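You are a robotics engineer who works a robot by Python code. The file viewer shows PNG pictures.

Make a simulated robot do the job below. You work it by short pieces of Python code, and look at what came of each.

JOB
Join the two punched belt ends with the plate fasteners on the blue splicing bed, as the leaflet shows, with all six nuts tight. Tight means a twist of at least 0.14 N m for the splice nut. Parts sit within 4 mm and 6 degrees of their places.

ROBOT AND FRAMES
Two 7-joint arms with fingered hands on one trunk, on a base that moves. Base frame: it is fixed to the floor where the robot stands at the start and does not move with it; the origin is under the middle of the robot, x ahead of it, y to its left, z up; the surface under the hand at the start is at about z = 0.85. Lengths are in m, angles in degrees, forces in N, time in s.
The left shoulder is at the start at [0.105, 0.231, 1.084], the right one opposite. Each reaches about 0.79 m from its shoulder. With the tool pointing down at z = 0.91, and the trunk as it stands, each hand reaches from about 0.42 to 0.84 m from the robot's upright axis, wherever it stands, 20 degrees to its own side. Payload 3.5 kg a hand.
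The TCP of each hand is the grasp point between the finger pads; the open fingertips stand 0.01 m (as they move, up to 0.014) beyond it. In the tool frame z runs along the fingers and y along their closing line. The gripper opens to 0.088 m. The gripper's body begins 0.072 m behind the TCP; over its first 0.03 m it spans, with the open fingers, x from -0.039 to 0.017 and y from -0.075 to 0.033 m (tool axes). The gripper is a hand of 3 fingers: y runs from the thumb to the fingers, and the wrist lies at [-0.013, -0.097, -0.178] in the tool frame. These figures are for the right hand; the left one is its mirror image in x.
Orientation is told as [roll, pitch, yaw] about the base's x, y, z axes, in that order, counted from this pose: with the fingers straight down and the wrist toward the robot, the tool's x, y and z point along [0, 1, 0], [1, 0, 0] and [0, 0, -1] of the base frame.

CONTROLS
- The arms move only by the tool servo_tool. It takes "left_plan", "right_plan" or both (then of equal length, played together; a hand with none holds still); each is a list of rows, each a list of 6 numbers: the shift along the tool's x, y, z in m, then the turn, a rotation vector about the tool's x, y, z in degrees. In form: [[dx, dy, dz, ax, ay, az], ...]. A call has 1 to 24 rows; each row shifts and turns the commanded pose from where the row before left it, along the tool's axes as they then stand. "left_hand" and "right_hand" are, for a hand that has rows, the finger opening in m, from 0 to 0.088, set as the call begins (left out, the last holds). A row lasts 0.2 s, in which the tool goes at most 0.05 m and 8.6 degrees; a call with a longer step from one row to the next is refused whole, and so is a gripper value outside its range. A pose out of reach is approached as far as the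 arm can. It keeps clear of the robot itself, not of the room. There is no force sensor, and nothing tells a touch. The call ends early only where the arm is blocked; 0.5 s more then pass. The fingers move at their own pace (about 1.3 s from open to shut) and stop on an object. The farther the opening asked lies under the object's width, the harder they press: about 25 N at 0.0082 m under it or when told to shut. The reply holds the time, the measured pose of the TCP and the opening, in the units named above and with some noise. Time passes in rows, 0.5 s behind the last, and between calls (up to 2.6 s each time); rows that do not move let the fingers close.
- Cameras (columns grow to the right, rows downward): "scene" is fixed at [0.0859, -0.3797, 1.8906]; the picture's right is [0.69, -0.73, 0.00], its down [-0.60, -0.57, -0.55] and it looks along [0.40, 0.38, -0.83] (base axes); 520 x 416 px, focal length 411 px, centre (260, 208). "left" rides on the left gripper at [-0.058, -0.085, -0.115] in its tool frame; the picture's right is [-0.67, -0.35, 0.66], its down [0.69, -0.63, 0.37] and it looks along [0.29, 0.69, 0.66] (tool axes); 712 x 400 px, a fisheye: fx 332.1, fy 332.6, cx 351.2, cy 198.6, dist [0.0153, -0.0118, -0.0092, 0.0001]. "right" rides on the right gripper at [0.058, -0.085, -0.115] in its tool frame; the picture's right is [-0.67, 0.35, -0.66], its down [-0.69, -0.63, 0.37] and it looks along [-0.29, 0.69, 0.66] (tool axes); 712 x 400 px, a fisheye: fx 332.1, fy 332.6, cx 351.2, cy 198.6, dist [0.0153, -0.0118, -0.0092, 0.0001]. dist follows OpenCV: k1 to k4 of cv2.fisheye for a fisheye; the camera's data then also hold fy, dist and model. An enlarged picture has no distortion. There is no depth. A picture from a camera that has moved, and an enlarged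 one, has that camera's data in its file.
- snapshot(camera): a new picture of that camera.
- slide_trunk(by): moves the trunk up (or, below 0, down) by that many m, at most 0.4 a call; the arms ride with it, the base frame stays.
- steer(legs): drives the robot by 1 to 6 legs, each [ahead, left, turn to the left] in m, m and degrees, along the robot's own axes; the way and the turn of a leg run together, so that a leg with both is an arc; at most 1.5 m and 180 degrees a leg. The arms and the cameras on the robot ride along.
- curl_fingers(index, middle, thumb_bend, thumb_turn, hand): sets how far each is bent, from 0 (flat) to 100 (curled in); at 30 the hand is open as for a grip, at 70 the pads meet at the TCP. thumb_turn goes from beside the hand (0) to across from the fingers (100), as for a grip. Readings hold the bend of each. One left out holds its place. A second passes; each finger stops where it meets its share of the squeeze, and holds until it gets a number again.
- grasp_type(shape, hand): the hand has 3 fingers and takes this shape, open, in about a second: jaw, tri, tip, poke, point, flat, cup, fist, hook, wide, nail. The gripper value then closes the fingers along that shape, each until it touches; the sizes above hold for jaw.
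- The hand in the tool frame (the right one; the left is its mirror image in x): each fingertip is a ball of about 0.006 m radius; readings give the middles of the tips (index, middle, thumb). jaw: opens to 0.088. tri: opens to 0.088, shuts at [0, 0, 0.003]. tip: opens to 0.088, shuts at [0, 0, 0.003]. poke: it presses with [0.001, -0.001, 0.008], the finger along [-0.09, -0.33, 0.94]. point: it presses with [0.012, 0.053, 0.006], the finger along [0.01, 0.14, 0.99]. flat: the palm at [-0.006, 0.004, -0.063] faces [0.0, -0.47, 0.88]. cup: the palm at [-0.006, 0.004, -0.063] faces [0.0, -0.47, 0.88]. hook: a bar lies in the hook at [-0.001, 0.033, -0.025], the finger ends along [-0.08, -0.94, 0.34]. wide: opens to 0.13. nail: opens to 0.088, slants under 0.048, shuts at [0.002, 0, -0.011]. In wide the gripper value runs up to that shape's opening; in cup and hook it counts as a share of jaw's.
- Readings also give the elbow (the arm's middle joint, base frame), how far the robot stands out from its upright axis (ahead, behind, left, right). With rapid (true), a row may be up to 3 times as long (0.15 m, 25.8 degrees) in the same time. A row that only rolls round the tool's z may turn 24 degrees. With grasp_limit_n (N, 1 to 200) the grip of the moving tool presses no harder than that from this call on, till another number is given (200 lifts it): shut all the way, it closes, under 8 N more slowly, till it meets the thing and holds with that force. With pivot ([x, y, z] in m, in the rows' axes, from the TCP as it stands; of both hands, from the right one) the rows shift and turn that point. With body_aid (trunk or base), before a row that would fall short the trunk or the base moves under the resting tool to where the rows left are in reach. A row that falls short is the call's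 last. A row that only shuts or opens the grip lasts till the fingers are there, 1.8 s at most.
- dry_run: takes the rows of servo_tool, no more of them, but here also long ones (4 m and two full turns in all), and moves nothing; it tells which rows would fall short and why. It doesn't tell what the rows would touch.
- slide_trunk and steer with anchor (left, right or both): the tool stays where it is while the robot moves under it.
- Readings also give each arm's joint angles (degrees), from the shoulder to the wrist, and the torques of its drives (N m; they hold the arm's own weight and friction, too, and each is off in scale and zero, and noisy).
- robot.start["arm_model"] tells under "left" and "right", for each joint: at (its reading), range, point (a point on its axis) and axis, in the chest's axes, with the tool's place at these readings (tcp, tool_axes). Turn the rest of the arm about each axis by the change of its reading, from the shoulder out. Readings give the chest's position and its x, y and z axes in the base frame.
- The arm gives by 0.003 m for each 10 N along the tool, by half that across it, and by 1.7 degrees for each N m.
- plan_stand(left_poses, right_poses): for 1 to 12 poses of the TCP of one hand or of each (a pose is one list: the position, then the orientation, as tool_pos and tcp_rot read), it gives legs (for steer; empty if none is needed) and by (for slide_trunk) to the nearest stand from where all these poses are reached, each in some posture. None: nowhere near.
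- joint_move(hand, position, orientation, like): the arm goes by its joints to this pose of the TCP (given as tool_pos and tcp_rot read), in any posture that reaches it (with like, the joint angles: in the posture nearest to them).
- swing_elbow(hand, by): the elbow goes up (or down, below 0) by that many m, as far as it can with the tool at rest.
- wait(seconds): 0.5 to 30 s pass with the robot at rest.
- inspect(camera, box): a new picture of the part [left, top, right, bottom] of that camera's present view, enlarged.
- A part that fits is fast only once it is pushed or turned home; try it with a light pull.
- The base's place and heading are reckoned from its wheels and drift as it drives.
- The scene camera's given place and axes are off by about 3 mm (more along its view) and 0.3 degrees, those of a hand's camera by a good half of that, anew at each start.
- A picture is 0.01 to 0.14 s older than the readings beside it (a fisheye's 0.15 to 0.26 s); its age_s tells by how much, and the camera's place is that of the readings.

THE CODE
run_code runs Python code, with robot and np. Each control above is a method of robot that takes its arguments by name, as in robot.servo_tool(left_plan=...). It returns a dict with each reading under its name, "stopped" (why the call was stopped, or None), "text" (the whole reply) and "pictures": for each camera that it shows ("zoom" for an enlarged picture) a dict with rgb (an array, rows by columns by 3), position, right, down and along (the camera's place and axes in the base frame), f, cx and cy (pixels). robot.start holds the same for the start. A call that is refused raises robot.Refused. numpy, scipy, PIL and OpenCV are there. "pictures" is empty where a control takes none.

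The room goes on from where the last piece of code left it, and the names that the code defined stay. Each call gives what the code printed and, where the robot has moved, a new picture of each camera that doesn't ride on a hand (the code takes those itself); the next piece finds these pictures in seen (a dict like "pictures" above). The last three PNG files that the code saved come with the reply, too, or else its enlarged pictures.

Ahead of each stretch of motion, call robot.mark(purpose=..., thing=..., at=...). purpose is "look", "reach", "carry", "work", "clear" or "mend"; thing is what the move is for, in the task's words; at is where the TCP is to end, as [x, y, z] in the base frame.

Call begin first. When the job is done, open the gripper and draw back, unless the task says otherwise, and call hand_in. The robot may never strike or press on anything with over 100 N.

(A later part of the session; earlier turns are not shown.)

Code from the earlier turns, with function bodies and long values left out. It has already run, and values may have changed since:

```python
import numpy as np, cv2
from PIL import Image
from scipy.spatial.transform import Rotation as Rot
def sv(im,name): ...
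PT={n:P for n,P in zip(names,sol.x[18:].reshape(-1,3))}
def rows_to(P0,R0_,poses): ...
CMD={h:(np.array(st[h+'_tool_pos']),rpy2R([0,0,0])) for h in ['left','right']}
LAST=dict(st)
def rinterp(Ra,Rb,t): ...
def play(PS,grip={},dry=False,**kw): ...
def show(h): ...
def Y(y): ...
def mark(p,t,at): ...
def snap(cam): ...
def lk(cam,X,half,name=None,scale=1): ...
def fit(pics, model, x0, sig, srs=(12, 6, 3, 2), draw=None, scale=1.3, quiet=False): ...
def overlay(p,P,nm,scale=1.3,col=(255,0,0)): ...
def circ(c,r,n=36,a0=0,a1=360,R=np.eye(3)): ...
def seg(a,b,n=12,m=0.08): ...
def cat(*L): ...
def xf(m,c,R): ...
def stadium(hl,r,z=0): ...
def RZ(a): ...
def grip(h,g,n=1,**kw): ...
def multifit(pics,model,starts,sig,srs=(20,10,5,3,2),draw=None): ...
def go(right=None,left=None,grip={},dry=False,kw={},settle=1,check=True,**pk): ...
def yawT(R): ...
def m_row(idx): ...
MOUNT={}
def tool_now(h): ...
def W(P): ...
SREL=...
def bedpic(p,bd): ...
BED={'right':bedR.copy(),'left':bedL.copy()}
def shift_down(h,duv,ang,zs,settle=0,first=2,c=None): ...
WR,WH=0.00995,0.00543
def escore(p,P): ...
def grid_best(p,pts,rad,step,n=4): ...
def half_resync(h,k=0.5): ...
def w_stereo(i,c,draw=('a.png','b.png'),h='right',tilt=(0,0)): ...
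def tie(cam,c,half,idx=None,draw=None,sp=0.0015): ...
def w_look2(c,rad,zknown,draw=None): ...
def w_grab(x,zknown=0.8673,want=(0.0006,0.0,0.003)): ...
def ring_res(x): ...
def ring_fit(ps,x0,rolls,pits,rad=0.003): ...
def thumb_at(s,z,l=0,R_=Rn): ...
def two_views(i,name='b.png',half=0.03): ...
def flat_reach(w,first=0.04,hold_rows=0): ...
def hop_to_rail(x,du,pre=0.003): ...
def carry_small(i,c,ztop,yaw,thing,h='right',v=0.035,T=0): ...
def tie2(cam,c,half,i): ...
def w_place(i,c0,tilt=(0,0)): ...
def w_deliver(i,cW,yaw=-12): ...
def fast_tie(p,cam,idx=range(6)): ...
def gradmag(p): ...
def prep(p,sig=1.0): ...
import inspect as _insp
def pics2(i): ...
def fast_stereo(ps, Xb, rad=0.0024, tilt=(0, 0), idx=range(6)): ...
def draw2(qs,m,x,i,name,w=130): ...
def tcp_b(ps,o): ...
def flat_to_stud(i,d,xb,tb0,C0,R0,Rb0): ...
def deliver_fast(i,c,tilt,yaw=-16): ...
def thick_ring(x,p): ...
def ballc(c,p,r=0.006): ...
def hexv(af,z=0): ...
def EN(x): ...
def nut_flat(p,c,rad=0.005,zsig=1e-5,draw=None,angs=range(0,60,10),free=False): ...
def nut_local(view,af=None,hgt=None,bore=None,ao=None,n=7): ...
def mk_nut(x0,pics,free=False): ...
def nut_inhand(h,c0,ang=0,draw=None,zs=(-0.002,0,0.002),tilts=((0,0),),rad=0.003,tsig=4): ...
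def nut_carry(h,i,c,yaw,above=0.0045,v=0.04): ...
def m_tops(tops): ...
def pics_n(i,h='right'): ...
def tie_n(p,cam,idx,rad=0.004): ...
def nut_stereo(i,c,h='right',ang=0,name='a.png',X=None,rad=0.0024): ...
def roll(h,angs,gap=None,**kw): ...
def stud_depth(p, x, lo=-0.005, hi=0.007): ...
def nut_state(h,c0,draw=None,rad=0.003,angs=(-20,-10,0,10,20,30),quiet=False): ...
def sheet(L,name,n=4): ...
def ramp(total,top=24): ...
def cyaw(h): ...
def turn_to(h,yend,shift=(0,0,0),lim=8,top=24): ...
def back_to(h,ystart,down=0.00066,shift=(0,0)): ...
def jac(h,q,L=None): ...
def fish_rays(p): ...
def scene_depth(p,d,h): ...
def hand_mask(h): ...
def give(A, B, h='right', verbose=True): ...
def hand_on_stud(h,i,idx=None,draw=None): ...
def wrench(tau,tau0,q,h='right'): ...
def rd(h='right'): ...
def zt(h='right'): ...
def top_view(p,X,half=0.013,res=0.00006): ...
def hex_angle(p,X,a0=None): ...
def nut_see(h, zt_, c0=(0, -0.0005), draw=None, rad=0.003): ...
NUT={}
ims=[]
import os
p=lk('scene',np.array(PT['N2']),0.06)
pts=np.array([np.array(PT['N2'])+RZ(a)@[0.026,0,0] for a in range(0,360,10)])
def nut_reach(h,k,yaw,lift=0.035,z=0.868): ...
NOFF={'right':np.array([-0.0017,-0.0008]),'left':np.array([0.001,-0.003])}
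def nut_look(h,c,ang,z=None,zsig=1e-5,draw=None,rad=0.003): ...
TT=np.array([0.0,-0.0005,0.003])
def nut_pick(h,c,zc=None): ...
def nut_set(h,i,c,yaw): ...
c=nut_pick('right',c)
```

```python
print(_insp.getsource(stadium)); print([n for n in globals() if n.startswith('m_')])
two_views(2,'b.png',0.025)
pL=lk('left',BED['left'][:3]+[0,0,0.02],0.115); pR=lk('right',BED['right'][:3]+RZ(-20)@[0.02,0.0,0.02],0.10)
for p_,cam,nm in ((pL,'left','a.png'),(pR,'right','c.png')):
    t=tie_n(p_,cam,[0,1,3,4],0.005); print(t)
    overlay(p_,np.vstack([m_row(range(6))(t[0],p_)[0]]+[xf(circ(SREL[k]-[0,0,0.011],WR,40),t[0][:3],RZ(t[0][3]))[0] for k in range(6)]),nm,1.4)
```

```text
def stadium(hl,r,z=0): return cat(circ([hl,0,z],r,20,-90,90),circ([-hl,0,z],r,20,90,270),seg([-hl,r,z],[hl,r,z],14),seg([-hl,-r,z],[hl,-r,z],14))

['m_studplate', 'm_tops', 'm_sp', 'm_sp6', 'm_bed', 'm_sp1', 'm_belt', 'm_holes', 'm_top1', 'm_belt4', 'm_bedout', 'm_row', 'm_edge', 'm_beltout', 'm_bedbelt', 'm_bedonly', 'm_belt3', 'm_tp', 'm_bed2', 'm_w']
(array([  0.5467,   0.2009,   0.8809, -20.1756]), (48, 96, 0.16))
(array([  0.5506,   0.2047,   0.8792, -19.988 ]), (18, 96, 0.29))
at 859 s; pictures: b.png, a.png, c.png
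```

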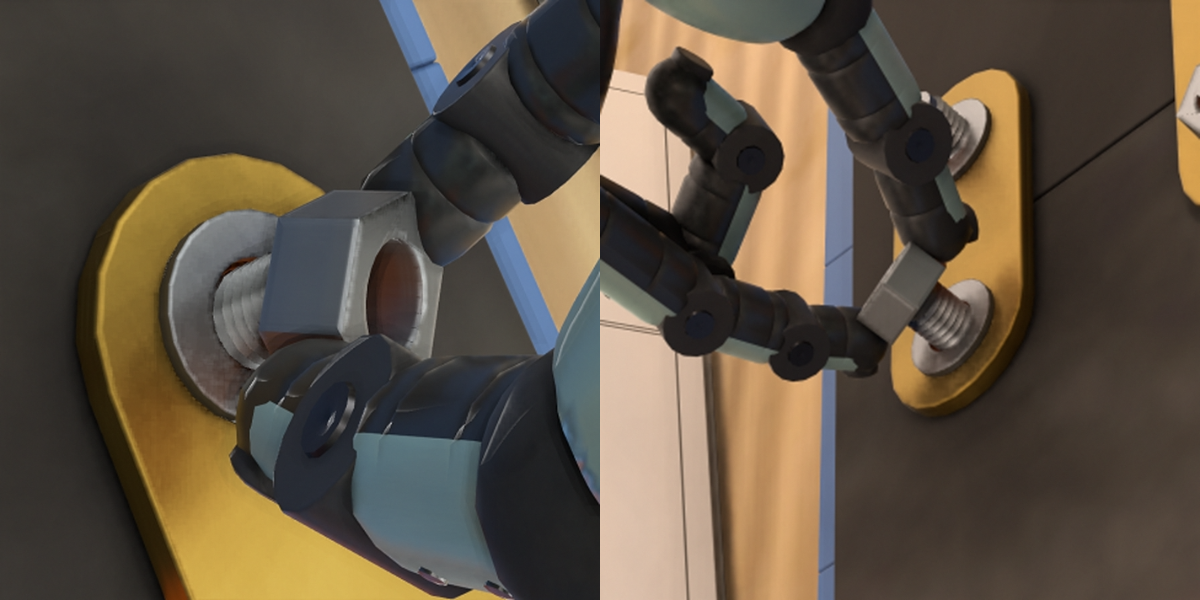

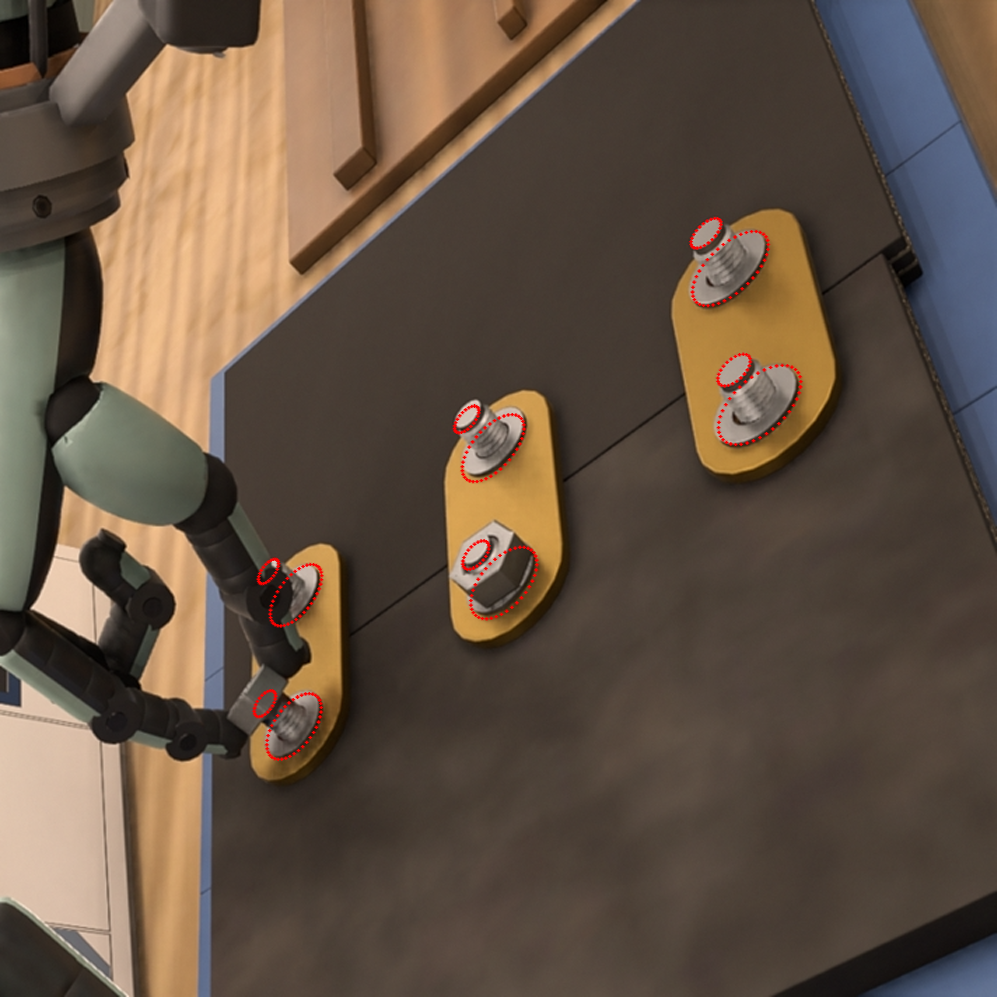

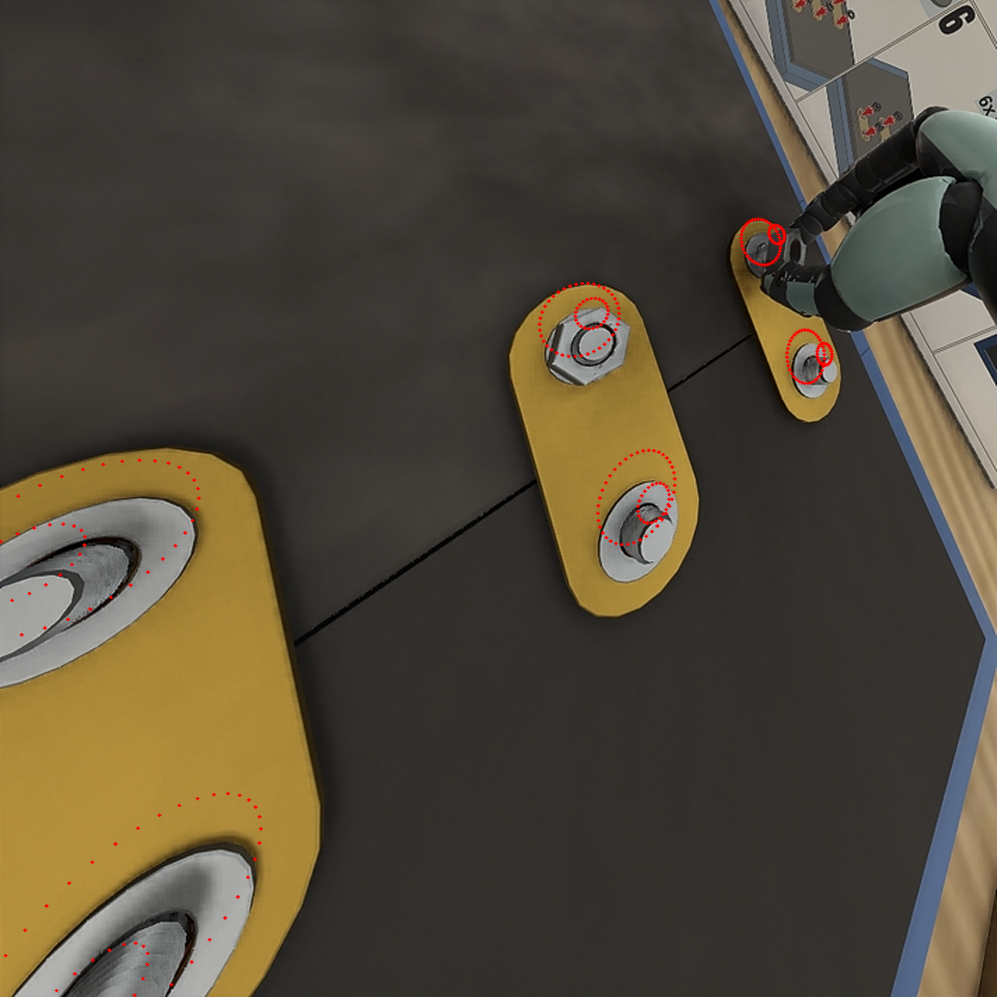

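```python
def loc_model(i,pos_b):
    j=(i+3)%6; S=SREL[i]; v=pos_b-S; v[2]=0; v/=np.linalg.norm(v); s=np.array([-v[1],v[0],0])
    L=[circ(S-[0,0,0.0111],WR,64),circ(SREL[j]-[0,0,0.0111],WR,20),circ(SREL[j],0.0039,16)]
    for sg in (-1,1): L.append(seg(S+sg*0.005*s-[0,0,0.0105],S+sg*0.005*s-[0,0,0.002],10))
    return cat(*L)
def tie_l(p,cam,i,rad=0.005):
    bed=BED[cam].copy(); bed[3]=-20.2; M=loc_model(i,RZ(20)@(np.array(p['position'])-bed[:3])); m=lambda x,p: xf(M,x[:3],RZ(x[3])); best=None
    for d in grid_best(p,m(bed,p)[0],rad,0.0003,n=3):
        x,q=fit([p],m,bed+np.r_[d,0],[.003,.003,.0005,0.1],srs=(6,3,2),quiet=True)
        if best is None or q[0]>best[1][0]: best=(x,q)
    return best[0],best[1],M
def nut_pair(i,h):
    o='left' if h=='right' else 'right'; cams=(h,o); ps=[lk(c_,BED[c_][:3]+RZ(-20)@(SREL[i]*[1,0.3,0.8]),0.05) for c_ in cams]
    ties=[tie_l(p,c_,i) for p,c_ in zip(ps,cams)]; return [bedpic(p,t[0]) for p,t in zip(ps,ties)],ties
def nut_fit2(qs,starts,rad,tsig=3):
    g=np.arange(-rad,rad+1e-9,0.0005); D=np.array([[a,b,z] for a in g for b in g for z in g]); cand=[]
    for x0 in starts:
        m=mk_nut(x0,qs); s=sum(escore(p,m(x0,p)[0][None,::2]+D[:,None]) for p in qs); got=[]
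        for k in np.argsort(-s)[:200]:
            if all(np.linalg.norm(D[k]-o)>0.001 for o in got): got.append(D[k]); cand.append((s[k],x0+np.r_[D[k],0,0,0],m))
            if len(got)==3: break
    cand.sort(key=lambda t:-t[0])
    return max((fit(qs,m,x0,[.002,.002,.002,4,tsig,tsig],srs=(6,3,2),quiet=True)+(m,) for s,x0,m in cand[:4]),key=lambda t:t[1][0]/t[1][1])
def nut_stereo(i,c,h='right',name='a.png',X=None,rad=0.0025,tilts=((0,0),)):
    qs,ties=nut_pair(i,h); P,R=tool_now(h); X0=RZ(-ties[0][0][3])@(P+R@c-ties[0][0][:3]); Xs=X0 if X is None else X
    x,q,m=nut_fit2(qs,[np.r_[Xs,yawT(R)[0]+20.2,t] for t in tilts],rad)
    e=x[:3]-SREL[i]; e0=X0-SREL[i]; print('ties',[(t[0].round(4),t[1][0]) for t in ties]); print('nut top - stud top',(e*1000).round(1),'ang',round(x[3]-yawT(R)[0]-20.2,1),'tilt',x[4:].round(1),q,'hand alone',(e0*1000).round(1))
    Ms={id(p):t[2] for p,t in zip(qs,ties)}
    if name: draw2(qs,lambda x,p: cat(m(x,p),Ms[id(p)]),x,i,name,w=150)
    return x,e,q,e0,ties
# tipped about the closing line (30 degrees from the bed's u axis)
def tl(a,y=30): 
    R=Rot.from_rotvec(np.radians(a)*np.array([np.cos(np.radians(y)),np.sin(np.radians(y)),0])).as_matrix(); n=R[:,2]; return (np.degrees(np.arcsin(-n[1])),np.degrees(np.arctan2(n[0],n[2])))
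x,e,q,e0,ties=nut_stereo(2,np.array([0,-0.0005,0.0015]),tilts=[tl(a) for a in (20,26,32,38,44)],rad=0.004); print([tl(a) for a in (20,32,44)])
```

```text
ties [(array([  0.5481,   0.1992,   0.8791, -20.3627]), 51), (array([  0.5468,   0.1994,   0.8811, -20.1954]), 45)]
nut top - stud top [ 2.6 -3.2  3.6] ang 2.5 tilt [21.3 16. ] (72, 195, 0.35) hand alone [ 2.  -3.5  3.6]
[(np.float64(17.229396562958893), np.float64(10.314104815618196)), (np.float64(27.31766760381378), np.float64(17.3506147693724)), (np.float64(36.983986887317), np.float64(25.773312768705))]
at 862 s; pictures: a.png
```

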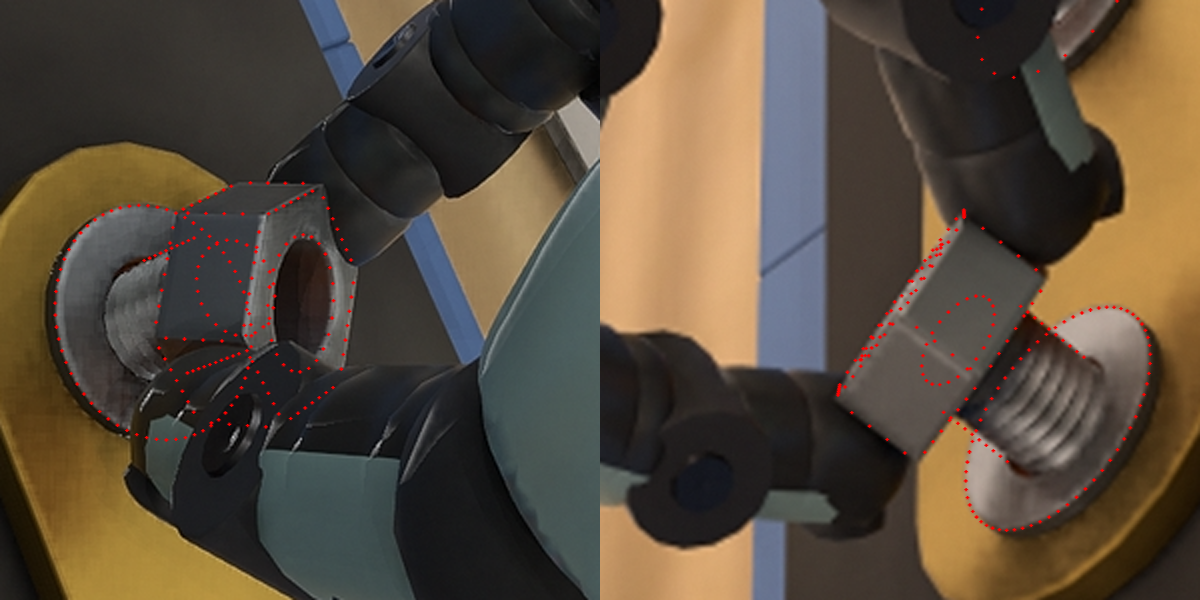

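```python
P0,R0=CMD['right']; d=RZ(-20)@np.array([-0.0027,0.0035,0]); mark('mend','splice nut',P0+d)
play({'right':[(P0+d*a+[0,0,z_],R0) for a,z_ in ((0.1,0.0012),(0.4,0.0018),(0.75,0.0018),(1,0.0016))]}); show('right'); print(LAST['right_joint torques'])
x,e,q,e0,ties=nut_stereo(2,np.array([0,-0.0005,0.0012]),tilts=[tl(a) for a in (0,7,14,21)],rad=0.003)
```

```text
right t 862.8 [0.6216, 0.1982, 0.9133] [-0.2, 0.0, 9.7] gap 0.0097 err [ 1.  -0.6  1.6] [-0.08 -0.17 -0.3 ]
[12.7, 4.2, 4.58, -0.41, -0.15, -0.16, 0.01]
ties [(array([  0.5479,   0.2004,   0.8795, -20.4453]), 47), (array([  0.5462,   0.202 ,   0.8812, -20.1955]), 32)]
nut top - stud top [-0.  -0.7  3.7] ang -2.9 tilt [1.2 3.1] (63, 184, 0.27) hand alone [-0.2 -1.5  4.2]
at 864 s; pictures: scene, a.png
```

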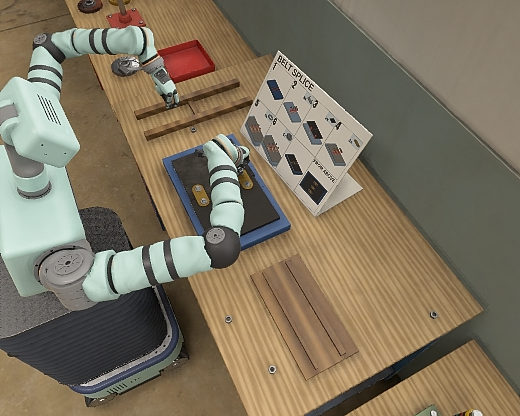

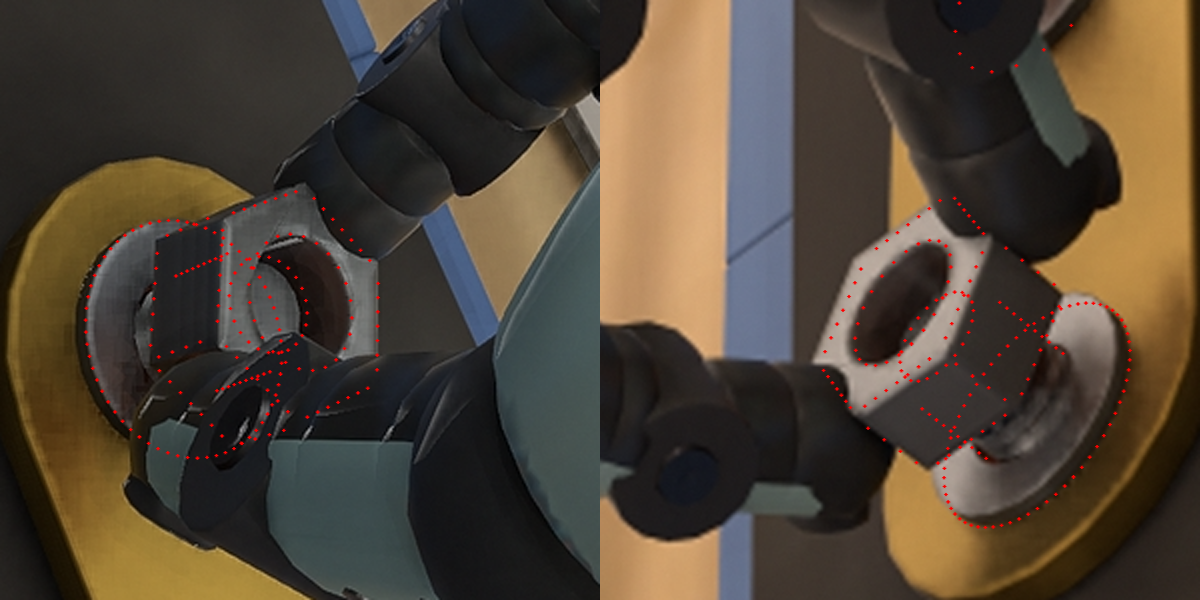

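```python
def loc_model(i,pos_b):
    j=(i+3)%6; S=SREL[i]; v=pos_b-S; v[2]=0; v/=np.linalg.norm(v); s=np.array([-v[1],v[0],0]); az=np.degrees(np.arctan2(v[1],v[0]))
    L=[circ(S-[0,0,0.0111],WR,64),circ(S-[0,0,0.0129],WR,20,az-65,az+65),circ(SREL[j]-[0,0,0.0111],WR,20),circ(SREL[j],0.0039,16)]
    for sg in (-1,1): L.append(seg(S+sg*0.005*s-[0,0,0.0105],S+sg*0.005*s-[0,0,0.002],10))
    return cat(*L)
RUN={}
def run_start(h,i,yend):
    y0=cyaw(h); roll(h,ramp(y0-yend,16),grasp_limit_n=8); RUN[i]=dict(ang=y0-yend-3,obs=[],ztop=0.0007,last=yend+3,SH=[])
def run_look(h,i):
    S=RUN[i]; c,a,dz,an=nut_see(h,S['ztop'],draw=S['SH']); y=cyaw(h)
    lag=(y+a-S['last']+30)%60-30; S['ang']-=lag; S['last']+=lag; S['obs'].append(dz*1000-S['ang']*1.5/360)
    d0=np.median(S['obs']); S['left']=(2.25-d0)*240-S['ang']; print('   turned %.0f, lag %.1f, start depth %.2f, to go %.0f'%(S['ang'],lag,d0,S['left'])); return c,a,lag
def run_strokes(h,i,ys,ye,n,first_down=0.0002):
    S=RUN[i]
    for k in range(n):
        if abs(cyaw(h)-ys)>20 or LAST[h+'_finger_gap']<0.022:
            tgt=ys+((S['last']-ys+30)%60-30); tgt=min(tgt,ys+4)
            back_to(h,tgt,down=S.get('down',first_down)); c,a,lag=run_look(h,i); S['c']=c; S['a']=a
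            if abs(lag)>12: print('lagging'); return 'lag'
        c=S['c']
        if np.linalg.norm(c[:2]-[0,-0.0007])>0.0035: print('off centre'); return 'off'
        if len(S['obs'])>=4 and min(S['left'],1490-S['ang']+60)<183+50: return 'near'
        y0=cyaw(h); e=c[:2]-[0,-0.0007]; sh=CMD[h][1]@np.r_[e,0]*0.3 if np.linalg.norm(e)>0.0015 else np.zeros(3)
        turn_to(h,ye,shift=sh); d=y0+S['a']-(ye+3); S['ang']+=d; S['last']=ye+3; S['down']=d/360*0.00145
    return 'more'
mark('work','splice nut',CMD['right'][0]-[0,0,0.006])
run_start('right',2,-73); rd()
print(run_strokes('right',2,110,-73,4)); sheet(RUN[2]['SH'],'a.png')
```

```text
t 865.3 [-0.2, -0.1, -73.2] [13.34, 6.07, 2.78, -2.36, -0.19, -0.37, 0.08] gap 0.0089 [[0.3, 12.2, 4.6], [0.0, -13.4, 2.1]]
t 868.9 yaw 109.9 nut in tool [2.5 0.2 0.7] flats at 50.8 (rel 0.9, q 9.7) stud over nut -3.4 (57) (41, 92, 0.27)
   turned 79, lag 0.9, start depth -3.73, to go 1356
t 878.2 yaw 109.9 nut in tool [ 0.5 -0.8  0.7] flats at 52.9 (rel 3.1, q 9.6) stud over nut -2.6 (73) (27, 92, 0.28)
   turned 257, lag 3.1, start depth -3.70, to go 1171
t 887.3 yaw 109.8 nut in tool [-0.1  0.7  0.7] flats at 51.9 (rel 2.1, q 9.7) stud over nut -1.9 (81) (39, 92, 0.23)
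   turned 438, lag 2.1, start depth -3.72, to go 996
t 897.4 yaw 109.7 nut in tool [-0.6 -2.   0.7] flats at 51.1 (rel 1.4, q 9.9) stud over nut -1.3 (94) (27, 92, 0.26)
   turned 619, lag 1.4, start depth -3.73, to go 816
more
at 903 s; pictures: scene, a.png
```

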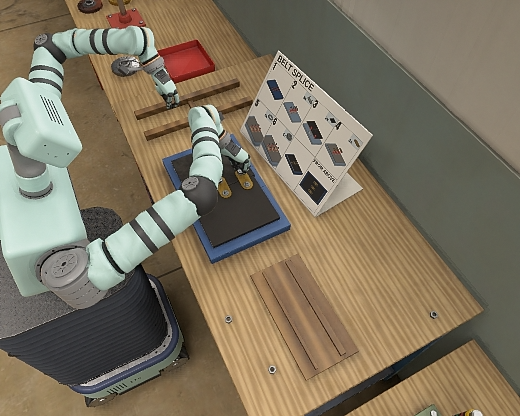

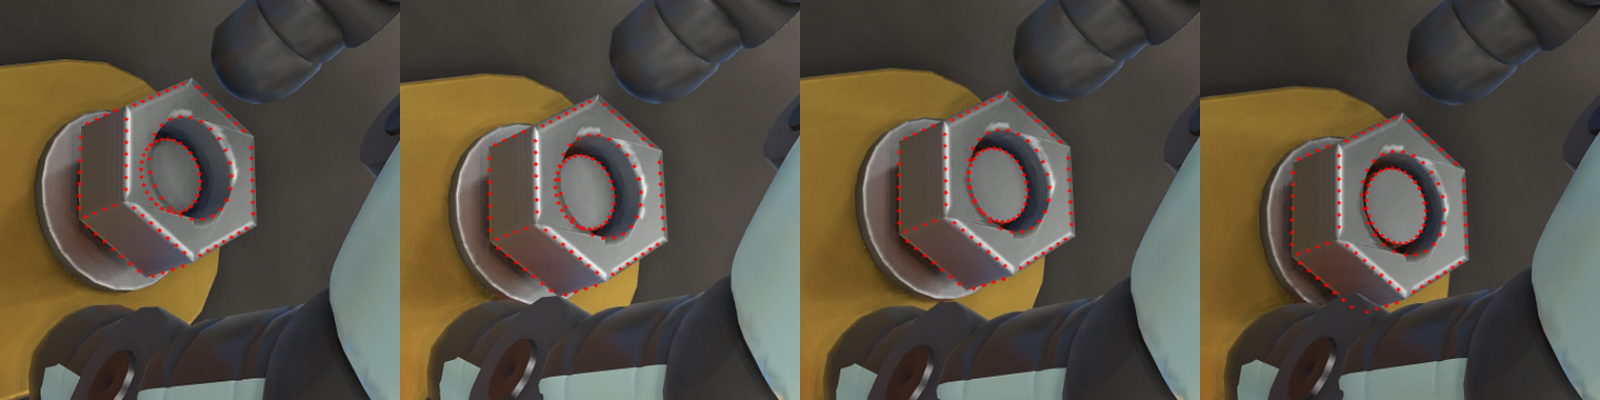

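```python
RUN[2]['SH']=[]
print(run_strokes('right',2,110,-73,5)); sheet(RUN[2]['SH'],'a.png')
```

```text
t 908.3 yaw 110.0 nut in tool [-0.8 -0.7  0.7] flats at 47.9 (rel -2.1, q 9.7) stud over nut -0.4 (85) (35, 92, 0.29)
   turned 802, lag -2.1, start depth -3.73, to go 633
t 917.3 yaw 110.0 nut in tool [ 0.1 -2.   0.7] flats at 45.8 (rel -4.2, q 9.6) stud over nut 0.5 (87) (32, 92, 0.17)
   turned 984, lag -4.2, start depth -3.73, to go 450
t 926.2 yaw 109.7 nut in tool [ 0.3 -2.6  0.7] flats at 45.8 (rel -3.9, q 9.7) stud over nut 1.0 (67) (26, 92, 0.44)
   turned 1164, lag -3.9, start depth -3.73, to go 271
t 935.4 yaw 109.8 nut in tool [-0.6 -0.9  0.7] flats at 46.8 (rel -3.0, q 9.8) stud over nut 1.6 (44) (33, 92, 0.13)
   turned 1343, lag -3.0, start depth -3.74, to go 94
near
at 935 s; pictures: scene, a.png
```

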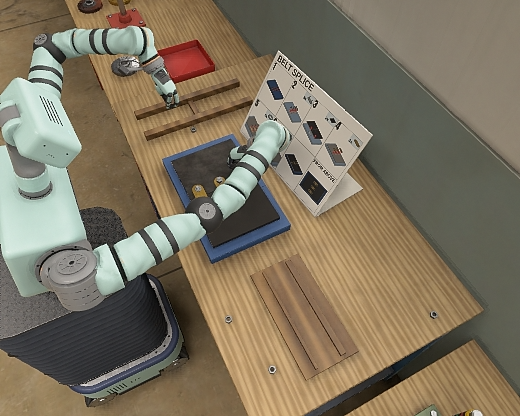

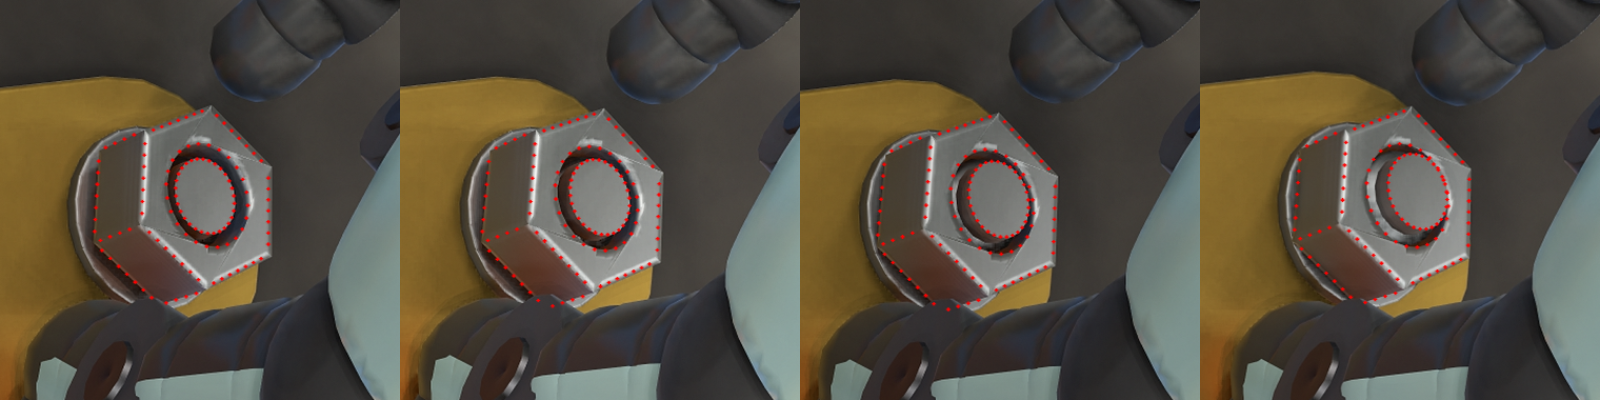

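```python
def grip_angle(h,zt_=0.0007,SH=None):
    P,R=tool_now(h); X=P+R@np.array([0,-0.0007,zt_]); p=lk(h,X,0.026); y=yawT(R)[0]; best=None
    for dx,dy in ((0,0),(0.001,0),(-0.001,0),(0,0.001),(0,-0.001)):
        an,qa=hex_angle(p,X+R@np.array([dx,dy,0]))
        if best is None or qa>best[1]: best=(an,qa)
    a=(best[0]-y+20)%60-20
    if SH is not None: SH.append(cv2.resize(p['rgb'][60:650,60:650],(400,400)))
    print('   yaw %.1f flats %.1f rel %.1f (q %.1f)'%(y,best[0],a,best[1]),(np.array(LAST[h+'_fingertips'])[[0,2]]*1000).round(1).tolist()); return a
def run_seat(h,i,ye,first,step=24,lim=9):
    S=RUN[i]; SH=[]; y0=cyaw(h); a0=S['a']
    turn_to(h,y0-first,lim=lim,top=20); a=grip_angle(h,S['ztop'],SH)
    while a<11 and cyaw(h)-step>=ye-2:
        roll(h,[step*0.5,step*0.5]); a=grip_angle(h,S['ztop'],SH)
    S['ang']+=y0+a0-(cyaw(h)+a); S['last']=cyaw(h)+a; S['down']=0.0005; print('turned in all',round(S['ang']),'seated' if a>=11 else 'not yet'); sheet(SH,'b.png'); return a>=11
run_seat('right',2,-73,80)
```

```text
yaw 29.9 flats 37.8 rel 7.9 (q 8.1) [[-0.1, 11.9, 3.4], [-1.4, -11.7, 2.2]]
   yaw 5.8 flats 12.8 rel 7.0 (q 7.2) [[-0.1, 11.9, 3.4], [1.5, -12.1, 1.7]]
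   yaw -18.1 flats 53.8 rel 11.9 (q 7.5) [[1.4, 11.7, 3.5], [-0.3, -11.8, 1.7]]
turned in all 1456 seated
at 945 s; pictures: scene, b.png
```

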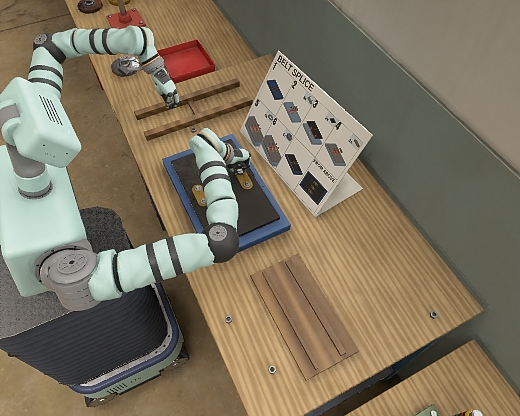

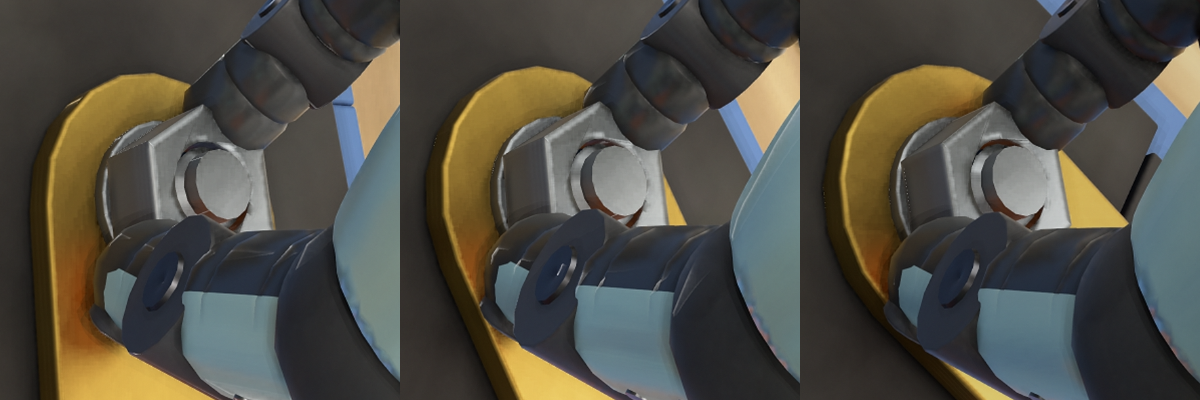

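```python
SH=[]; roll('right',[7,7]); a=grip_angle('right',0.0007,SH); rd(); 
if a<19: roll('right',[7,7]); a=grip_angle('right',0.0007,SH); rd()
sheet(SH,'b.png'); two_views(2,'a.png',0.02)
```

```text
yaw -32.0 flats 47.0 rel 19.0 (q 7.9) [[1.4, 11.7, 3.5], [-0.1, -11.0, 1.5]]
  t 947.8 [0.2, -0.2, -32.0] [14.08, 4.17, 5.04, 0.18, 0.14, -0.44, 0.01] gap 0.0122 [[1.4, 11.7, 3.5], [-0.1, -11.0, 1.5]]
at 948 s; pictures: scene, b.png, a.png
```

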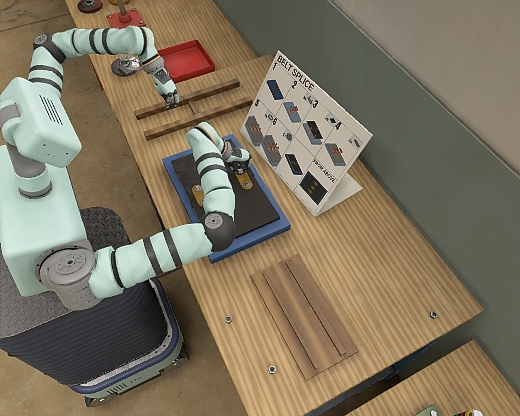

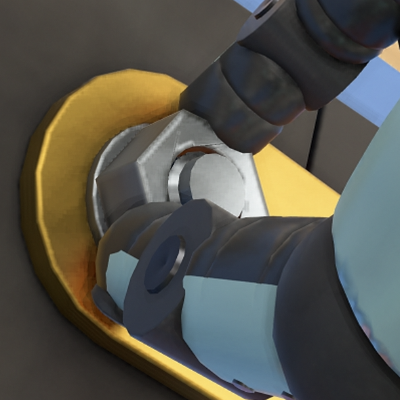

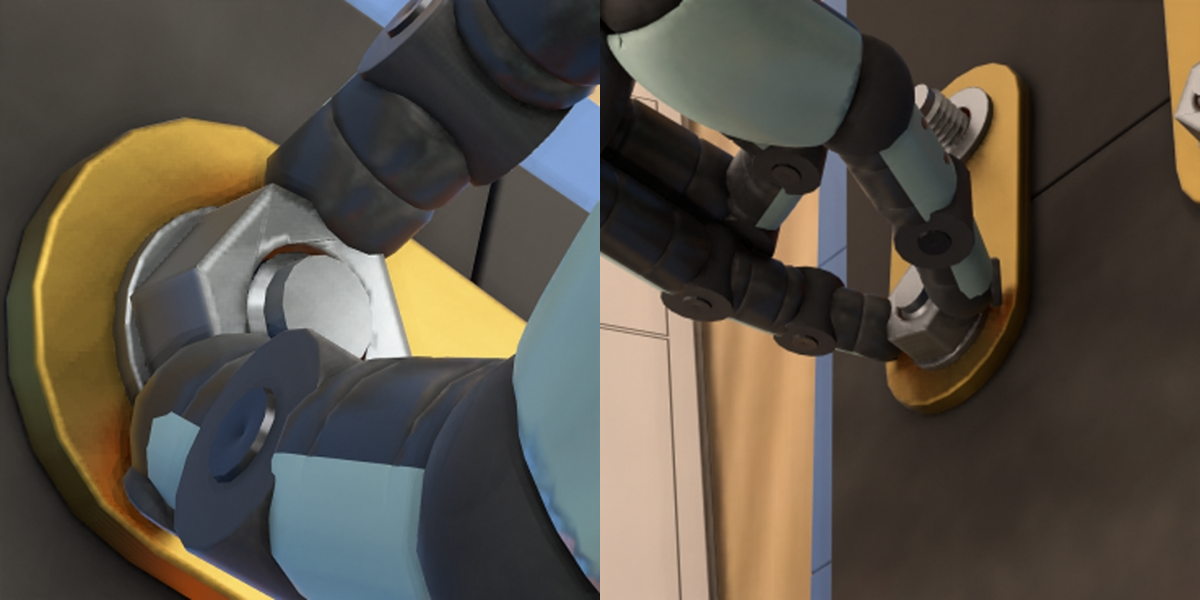

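```python
B=snap('right'); tau=LAST['right_joint torques']; qj=LAST['right_joint angles']
mark('clear','splice nut',CMD['right'][0]+[0,0,0.035])
roll('right',[0,0],gap=0.028); rd(); A=snap('right')
y=give(A,B); w=wrench(tau,LAST['right_joint torques'],qj)
SH=[]; c,a,dz,an=nut_see('right',0.0007,draw=SH); sheet(SH,'a.png'); SNUG={1:9.6,2:an}
for k in (3,4):
    for yw in (NUT[k][3]-60,NUT[k][3],NUT[k][3]+60):
        P0,R0=CMD['right']; seq=[(np.r_[P0[:2],0.94],R0),(np.r_[NUT[k][:2],0.93],Y(yw)),(np.r_[NUT[k][:2],0.858],Y(yw))]
        print(k,round(yw),robot.dry_run(right_plan=rows_to(P0,R0,seq))['text'].split('\n')[0][:170])
```

```text
t 950.2 [0.2, -0.3, -32.2] [14.97, 4.01, 5.86, -0.02, -0.39, -0.11, 0.04] gap 0.0279 [[0.1, 19.3, 3.0], [-0.3, -19.9, 2.5]]
give: shift mm [ 0.57 -0.41 -0.4 ] turn deg [ 0.025  0.121 -0.409] -> twist 0.24 N m (sd 0.004 deg)
from the joints: force [-3.2 -2.7  0.4] moment [-0.03 -0.07  0.17]
t 950.2 yaw -32.1 nut in tool [ 0.3 -1.4  0.7] flats at 47.1 (rel 19.2, q 9.3) stud over nut 2.1 (58) (31, 103, 0.29)
3 -41 right hand would fall short: row 2, 3 (row 2: joint 4 at its end (1 is at the shoulder); short by 0.106 m and 2.0 degrees; another posture of the arm reaches the last pos
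3 19 every row is in reach
3 79 every row is in reach
4 -26 every row is in reach
4 34 every row is in reach
4 94 right hand would fall short: row 2, 3 (row 2: joint 5 at its end (1 is at the shoulder); short by 0.098 m and 22.0 degrees; another posture of the arm reaches the last po
at 950 s; pictures: scene, a.png
```

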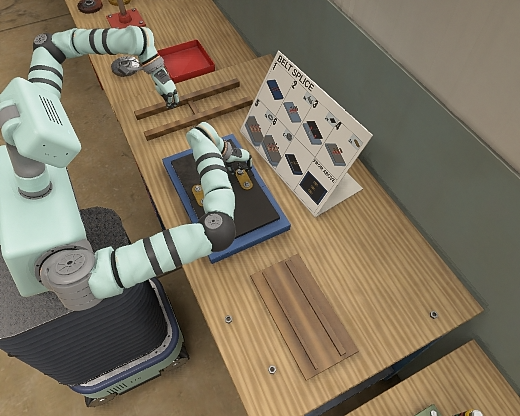

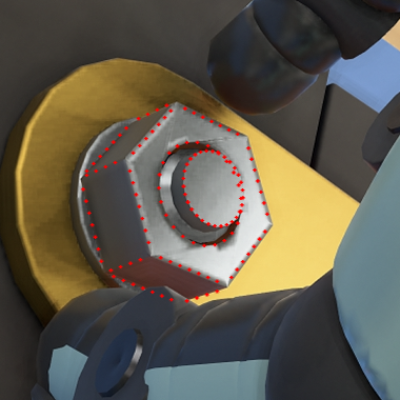

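```python
xN,c=nut_reach('right',3,NUT[3][3]); print(LAST['right_fingertips'])
assert np.abs(c[:2]).max()<0.005
c=nut_pick('right',c); print(c)
nut_carry('right',5,c,10,above=0.0045)
x,e,q,e0,ties=nut_stereo(5,c,name='b.png',rad=0.003)
```

```text
right t 954.2 [0.2788, -0.0887, 0.8669] [-0.1, 0.2, 19.1] gap 0.0279 err [-3.8  1.6 -0.2] [-0.11  0.16 -0.25]
fit inliers/total/med (27, 92, 0.39)
nut [ 0.2837 -0.091   0.8575 19.5213] in tool [-3.9  4.9 10.3] yaw 19.2
[[0.0001, 0.0193, 0.003], [-0.0077, -0.0025, -0.0392], [-0.0005, -0.021, 0.0022]]
right t 955.0 [0.2853, -0.0908, 0.8596] [0.0, 0.1, 19.0] gap 0.0284 err [-3.4  3.3  2. ] [ 0.03  0.08 -0.34]
right t 956.5 [0.2855, -0.0897, 0.8615] [-0.1, 0.1, 19.0] gap 0.0134 err [-2.8  3.8  2.1] [ 0.05  0.03 -0.33]
[64.0, 96.0, 63.0, 100.0] [[0.0008, 0.0125, 0.0029], [-0.0072, -0.003, -0.0434], [-0.0005, -0.013, 0.0023]]
right t 957.4 [0.2865, -0.0905, 0.8723] [0.0, 0.3, 19.0] gap 0.0135 err [-1.8  2.   0.4] [ 0.    0.19 -0.35]
nut in tool [-0.3 -0.2  3.6] ang 1.2 axis lean (deg, tool x,y) [ 0.6 -2.1] (33, 92, 0.21)
[ 0.     -0.0007  0.0029]
right t 960.9 [0.6039, 0.1536, 0.9235] [0.0, 0.0, 9.9] gap 0.0135 err [ 2.  -1.   0.3] [ 0.01 -0.07 -0.07]
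ties [(array([  0.5447,   0.1971,   0.8794, -19.6369]), 74), (array([  0.5463,   0.2004,   0.8809, -20.1943]), 44)]
nut top - stud top [ 2.5  2.8 11.9] ang -0.6 tilt [-2.4  1.3] (64, 184, 0.26) hand alone [ 2.1  2.8 12.6]
at 961 s; pictures: scene, a.png, c.png, b.png
```

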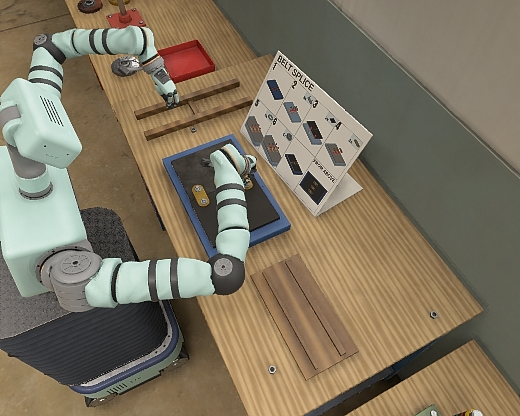

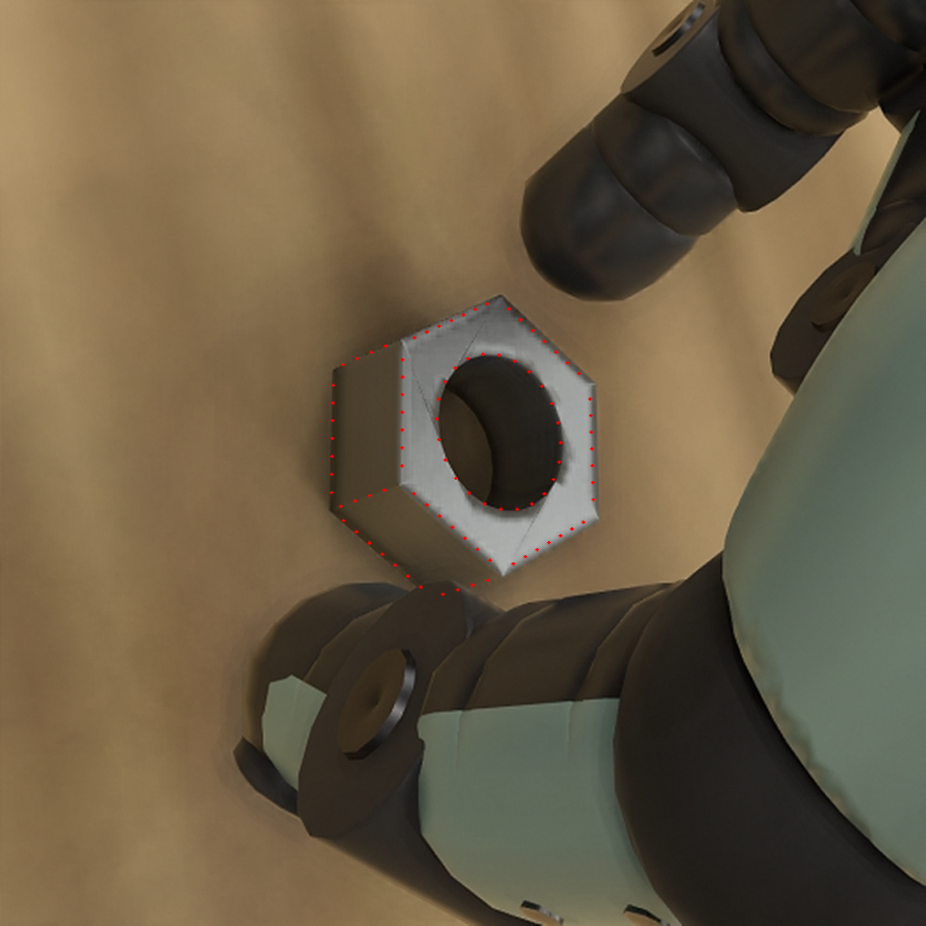

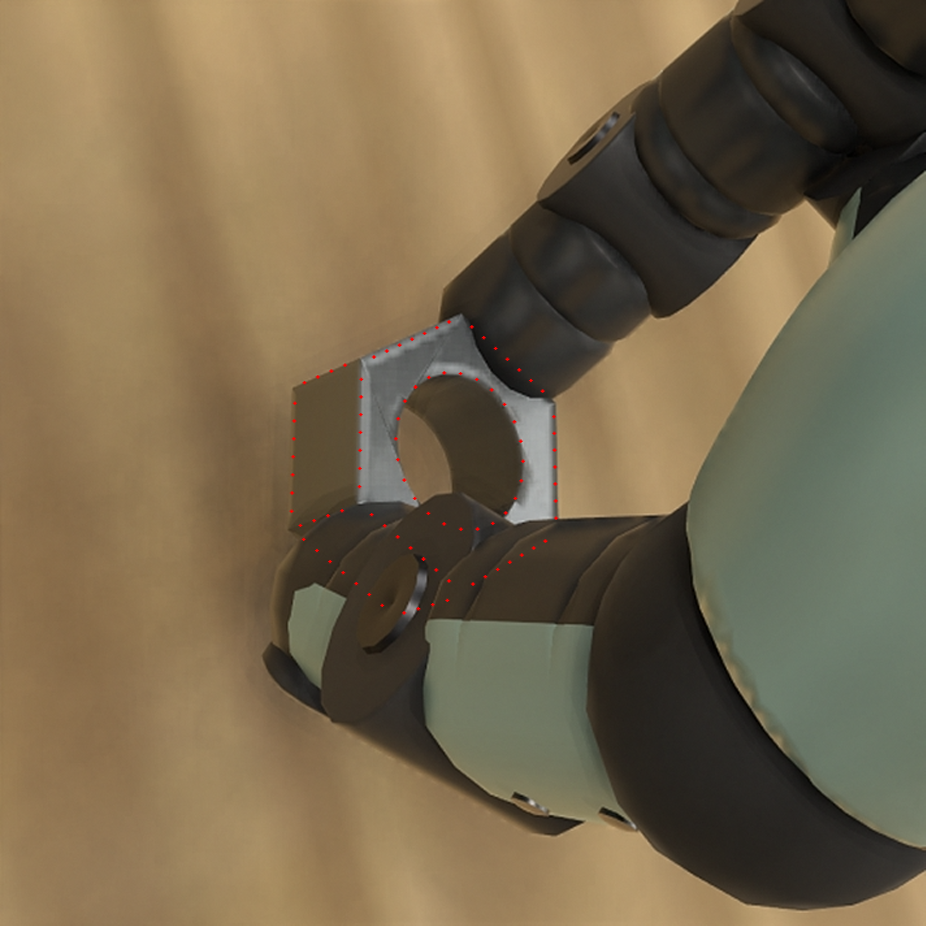

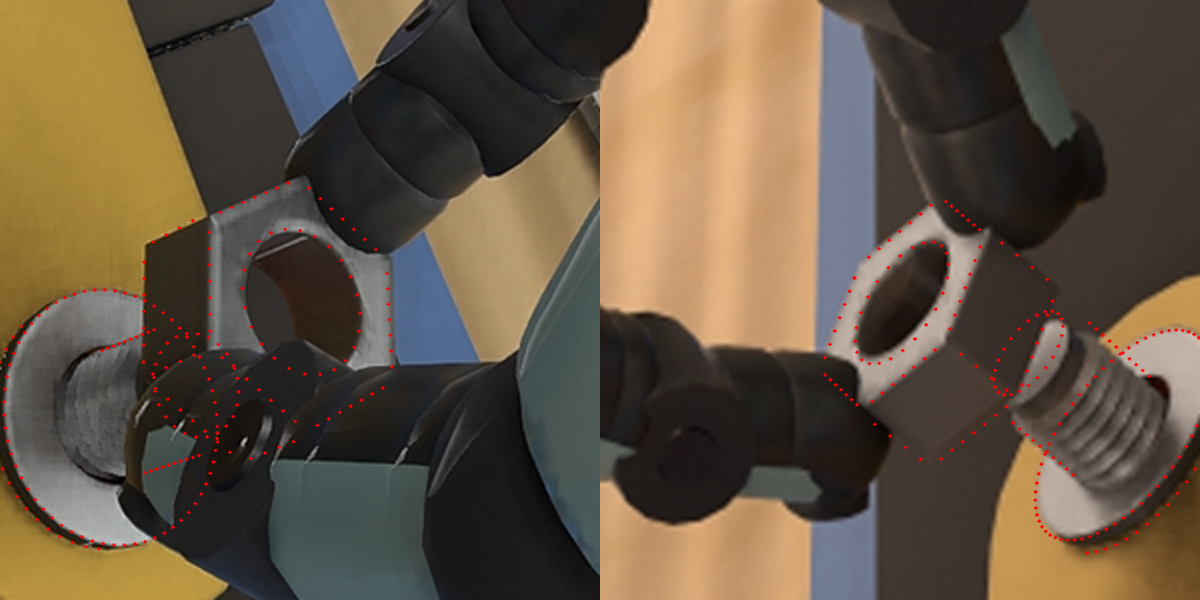

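```python
def nut_insert(h,i,c,e,name='a.png'):
    mark('work','splice nut',CMD[h][0]-[0,0,e[2]-0.0026]); dz=e[2]-0.0026; z1=max(0,e[2]-0.0098)
    shift_down(h,-e[:2],0,[z1*0.5,z1]+list(np.linspace(z1,dz,5)[1:]),first=2); print(LAST[h+'_joint torques'])
    return nut_stereo(i,c-[0,0,0.001],h,name=name,rad=0.0025)
x,e,q,e0,ties=nut_insert('right',5,c,0.5*(e+e0))
if np.abs(e[:2]).max()<0.0013 and e[2]<0.0052 and np.abs(x[4:]).max()<6:
    run_start('right',5,-66); rd()
    print(run_strokes('right',5,117,-66,9)); sheet(RUN[5]['SH'],'b.png')
```

```text
right t 962.4 [0.601, 0.1527, 0.9154] [0.0, 0.0, 9.8] gap 0.0106 err [1.5 0.4 1.7] [ 0.06 -0.09 -0.14]
[12.29, 4.54, 5.0, 0.88, 0.25, 0.03, 0.0]
ties [(array([  0.5446,   0.1992,   0.8798, -20.6986]), 49), (array([  0.5483,   0.193 ,   0.8764, -21.1128]), 45)]
nut top - stud top [ 1.6 -1.1  2.3] ang 1.6 tilt [-3.2 -0.2] (51, 184, 0.33) hand alone [0.2 0.4 5. ]
at 962 s; pictures: scene, a.png
```

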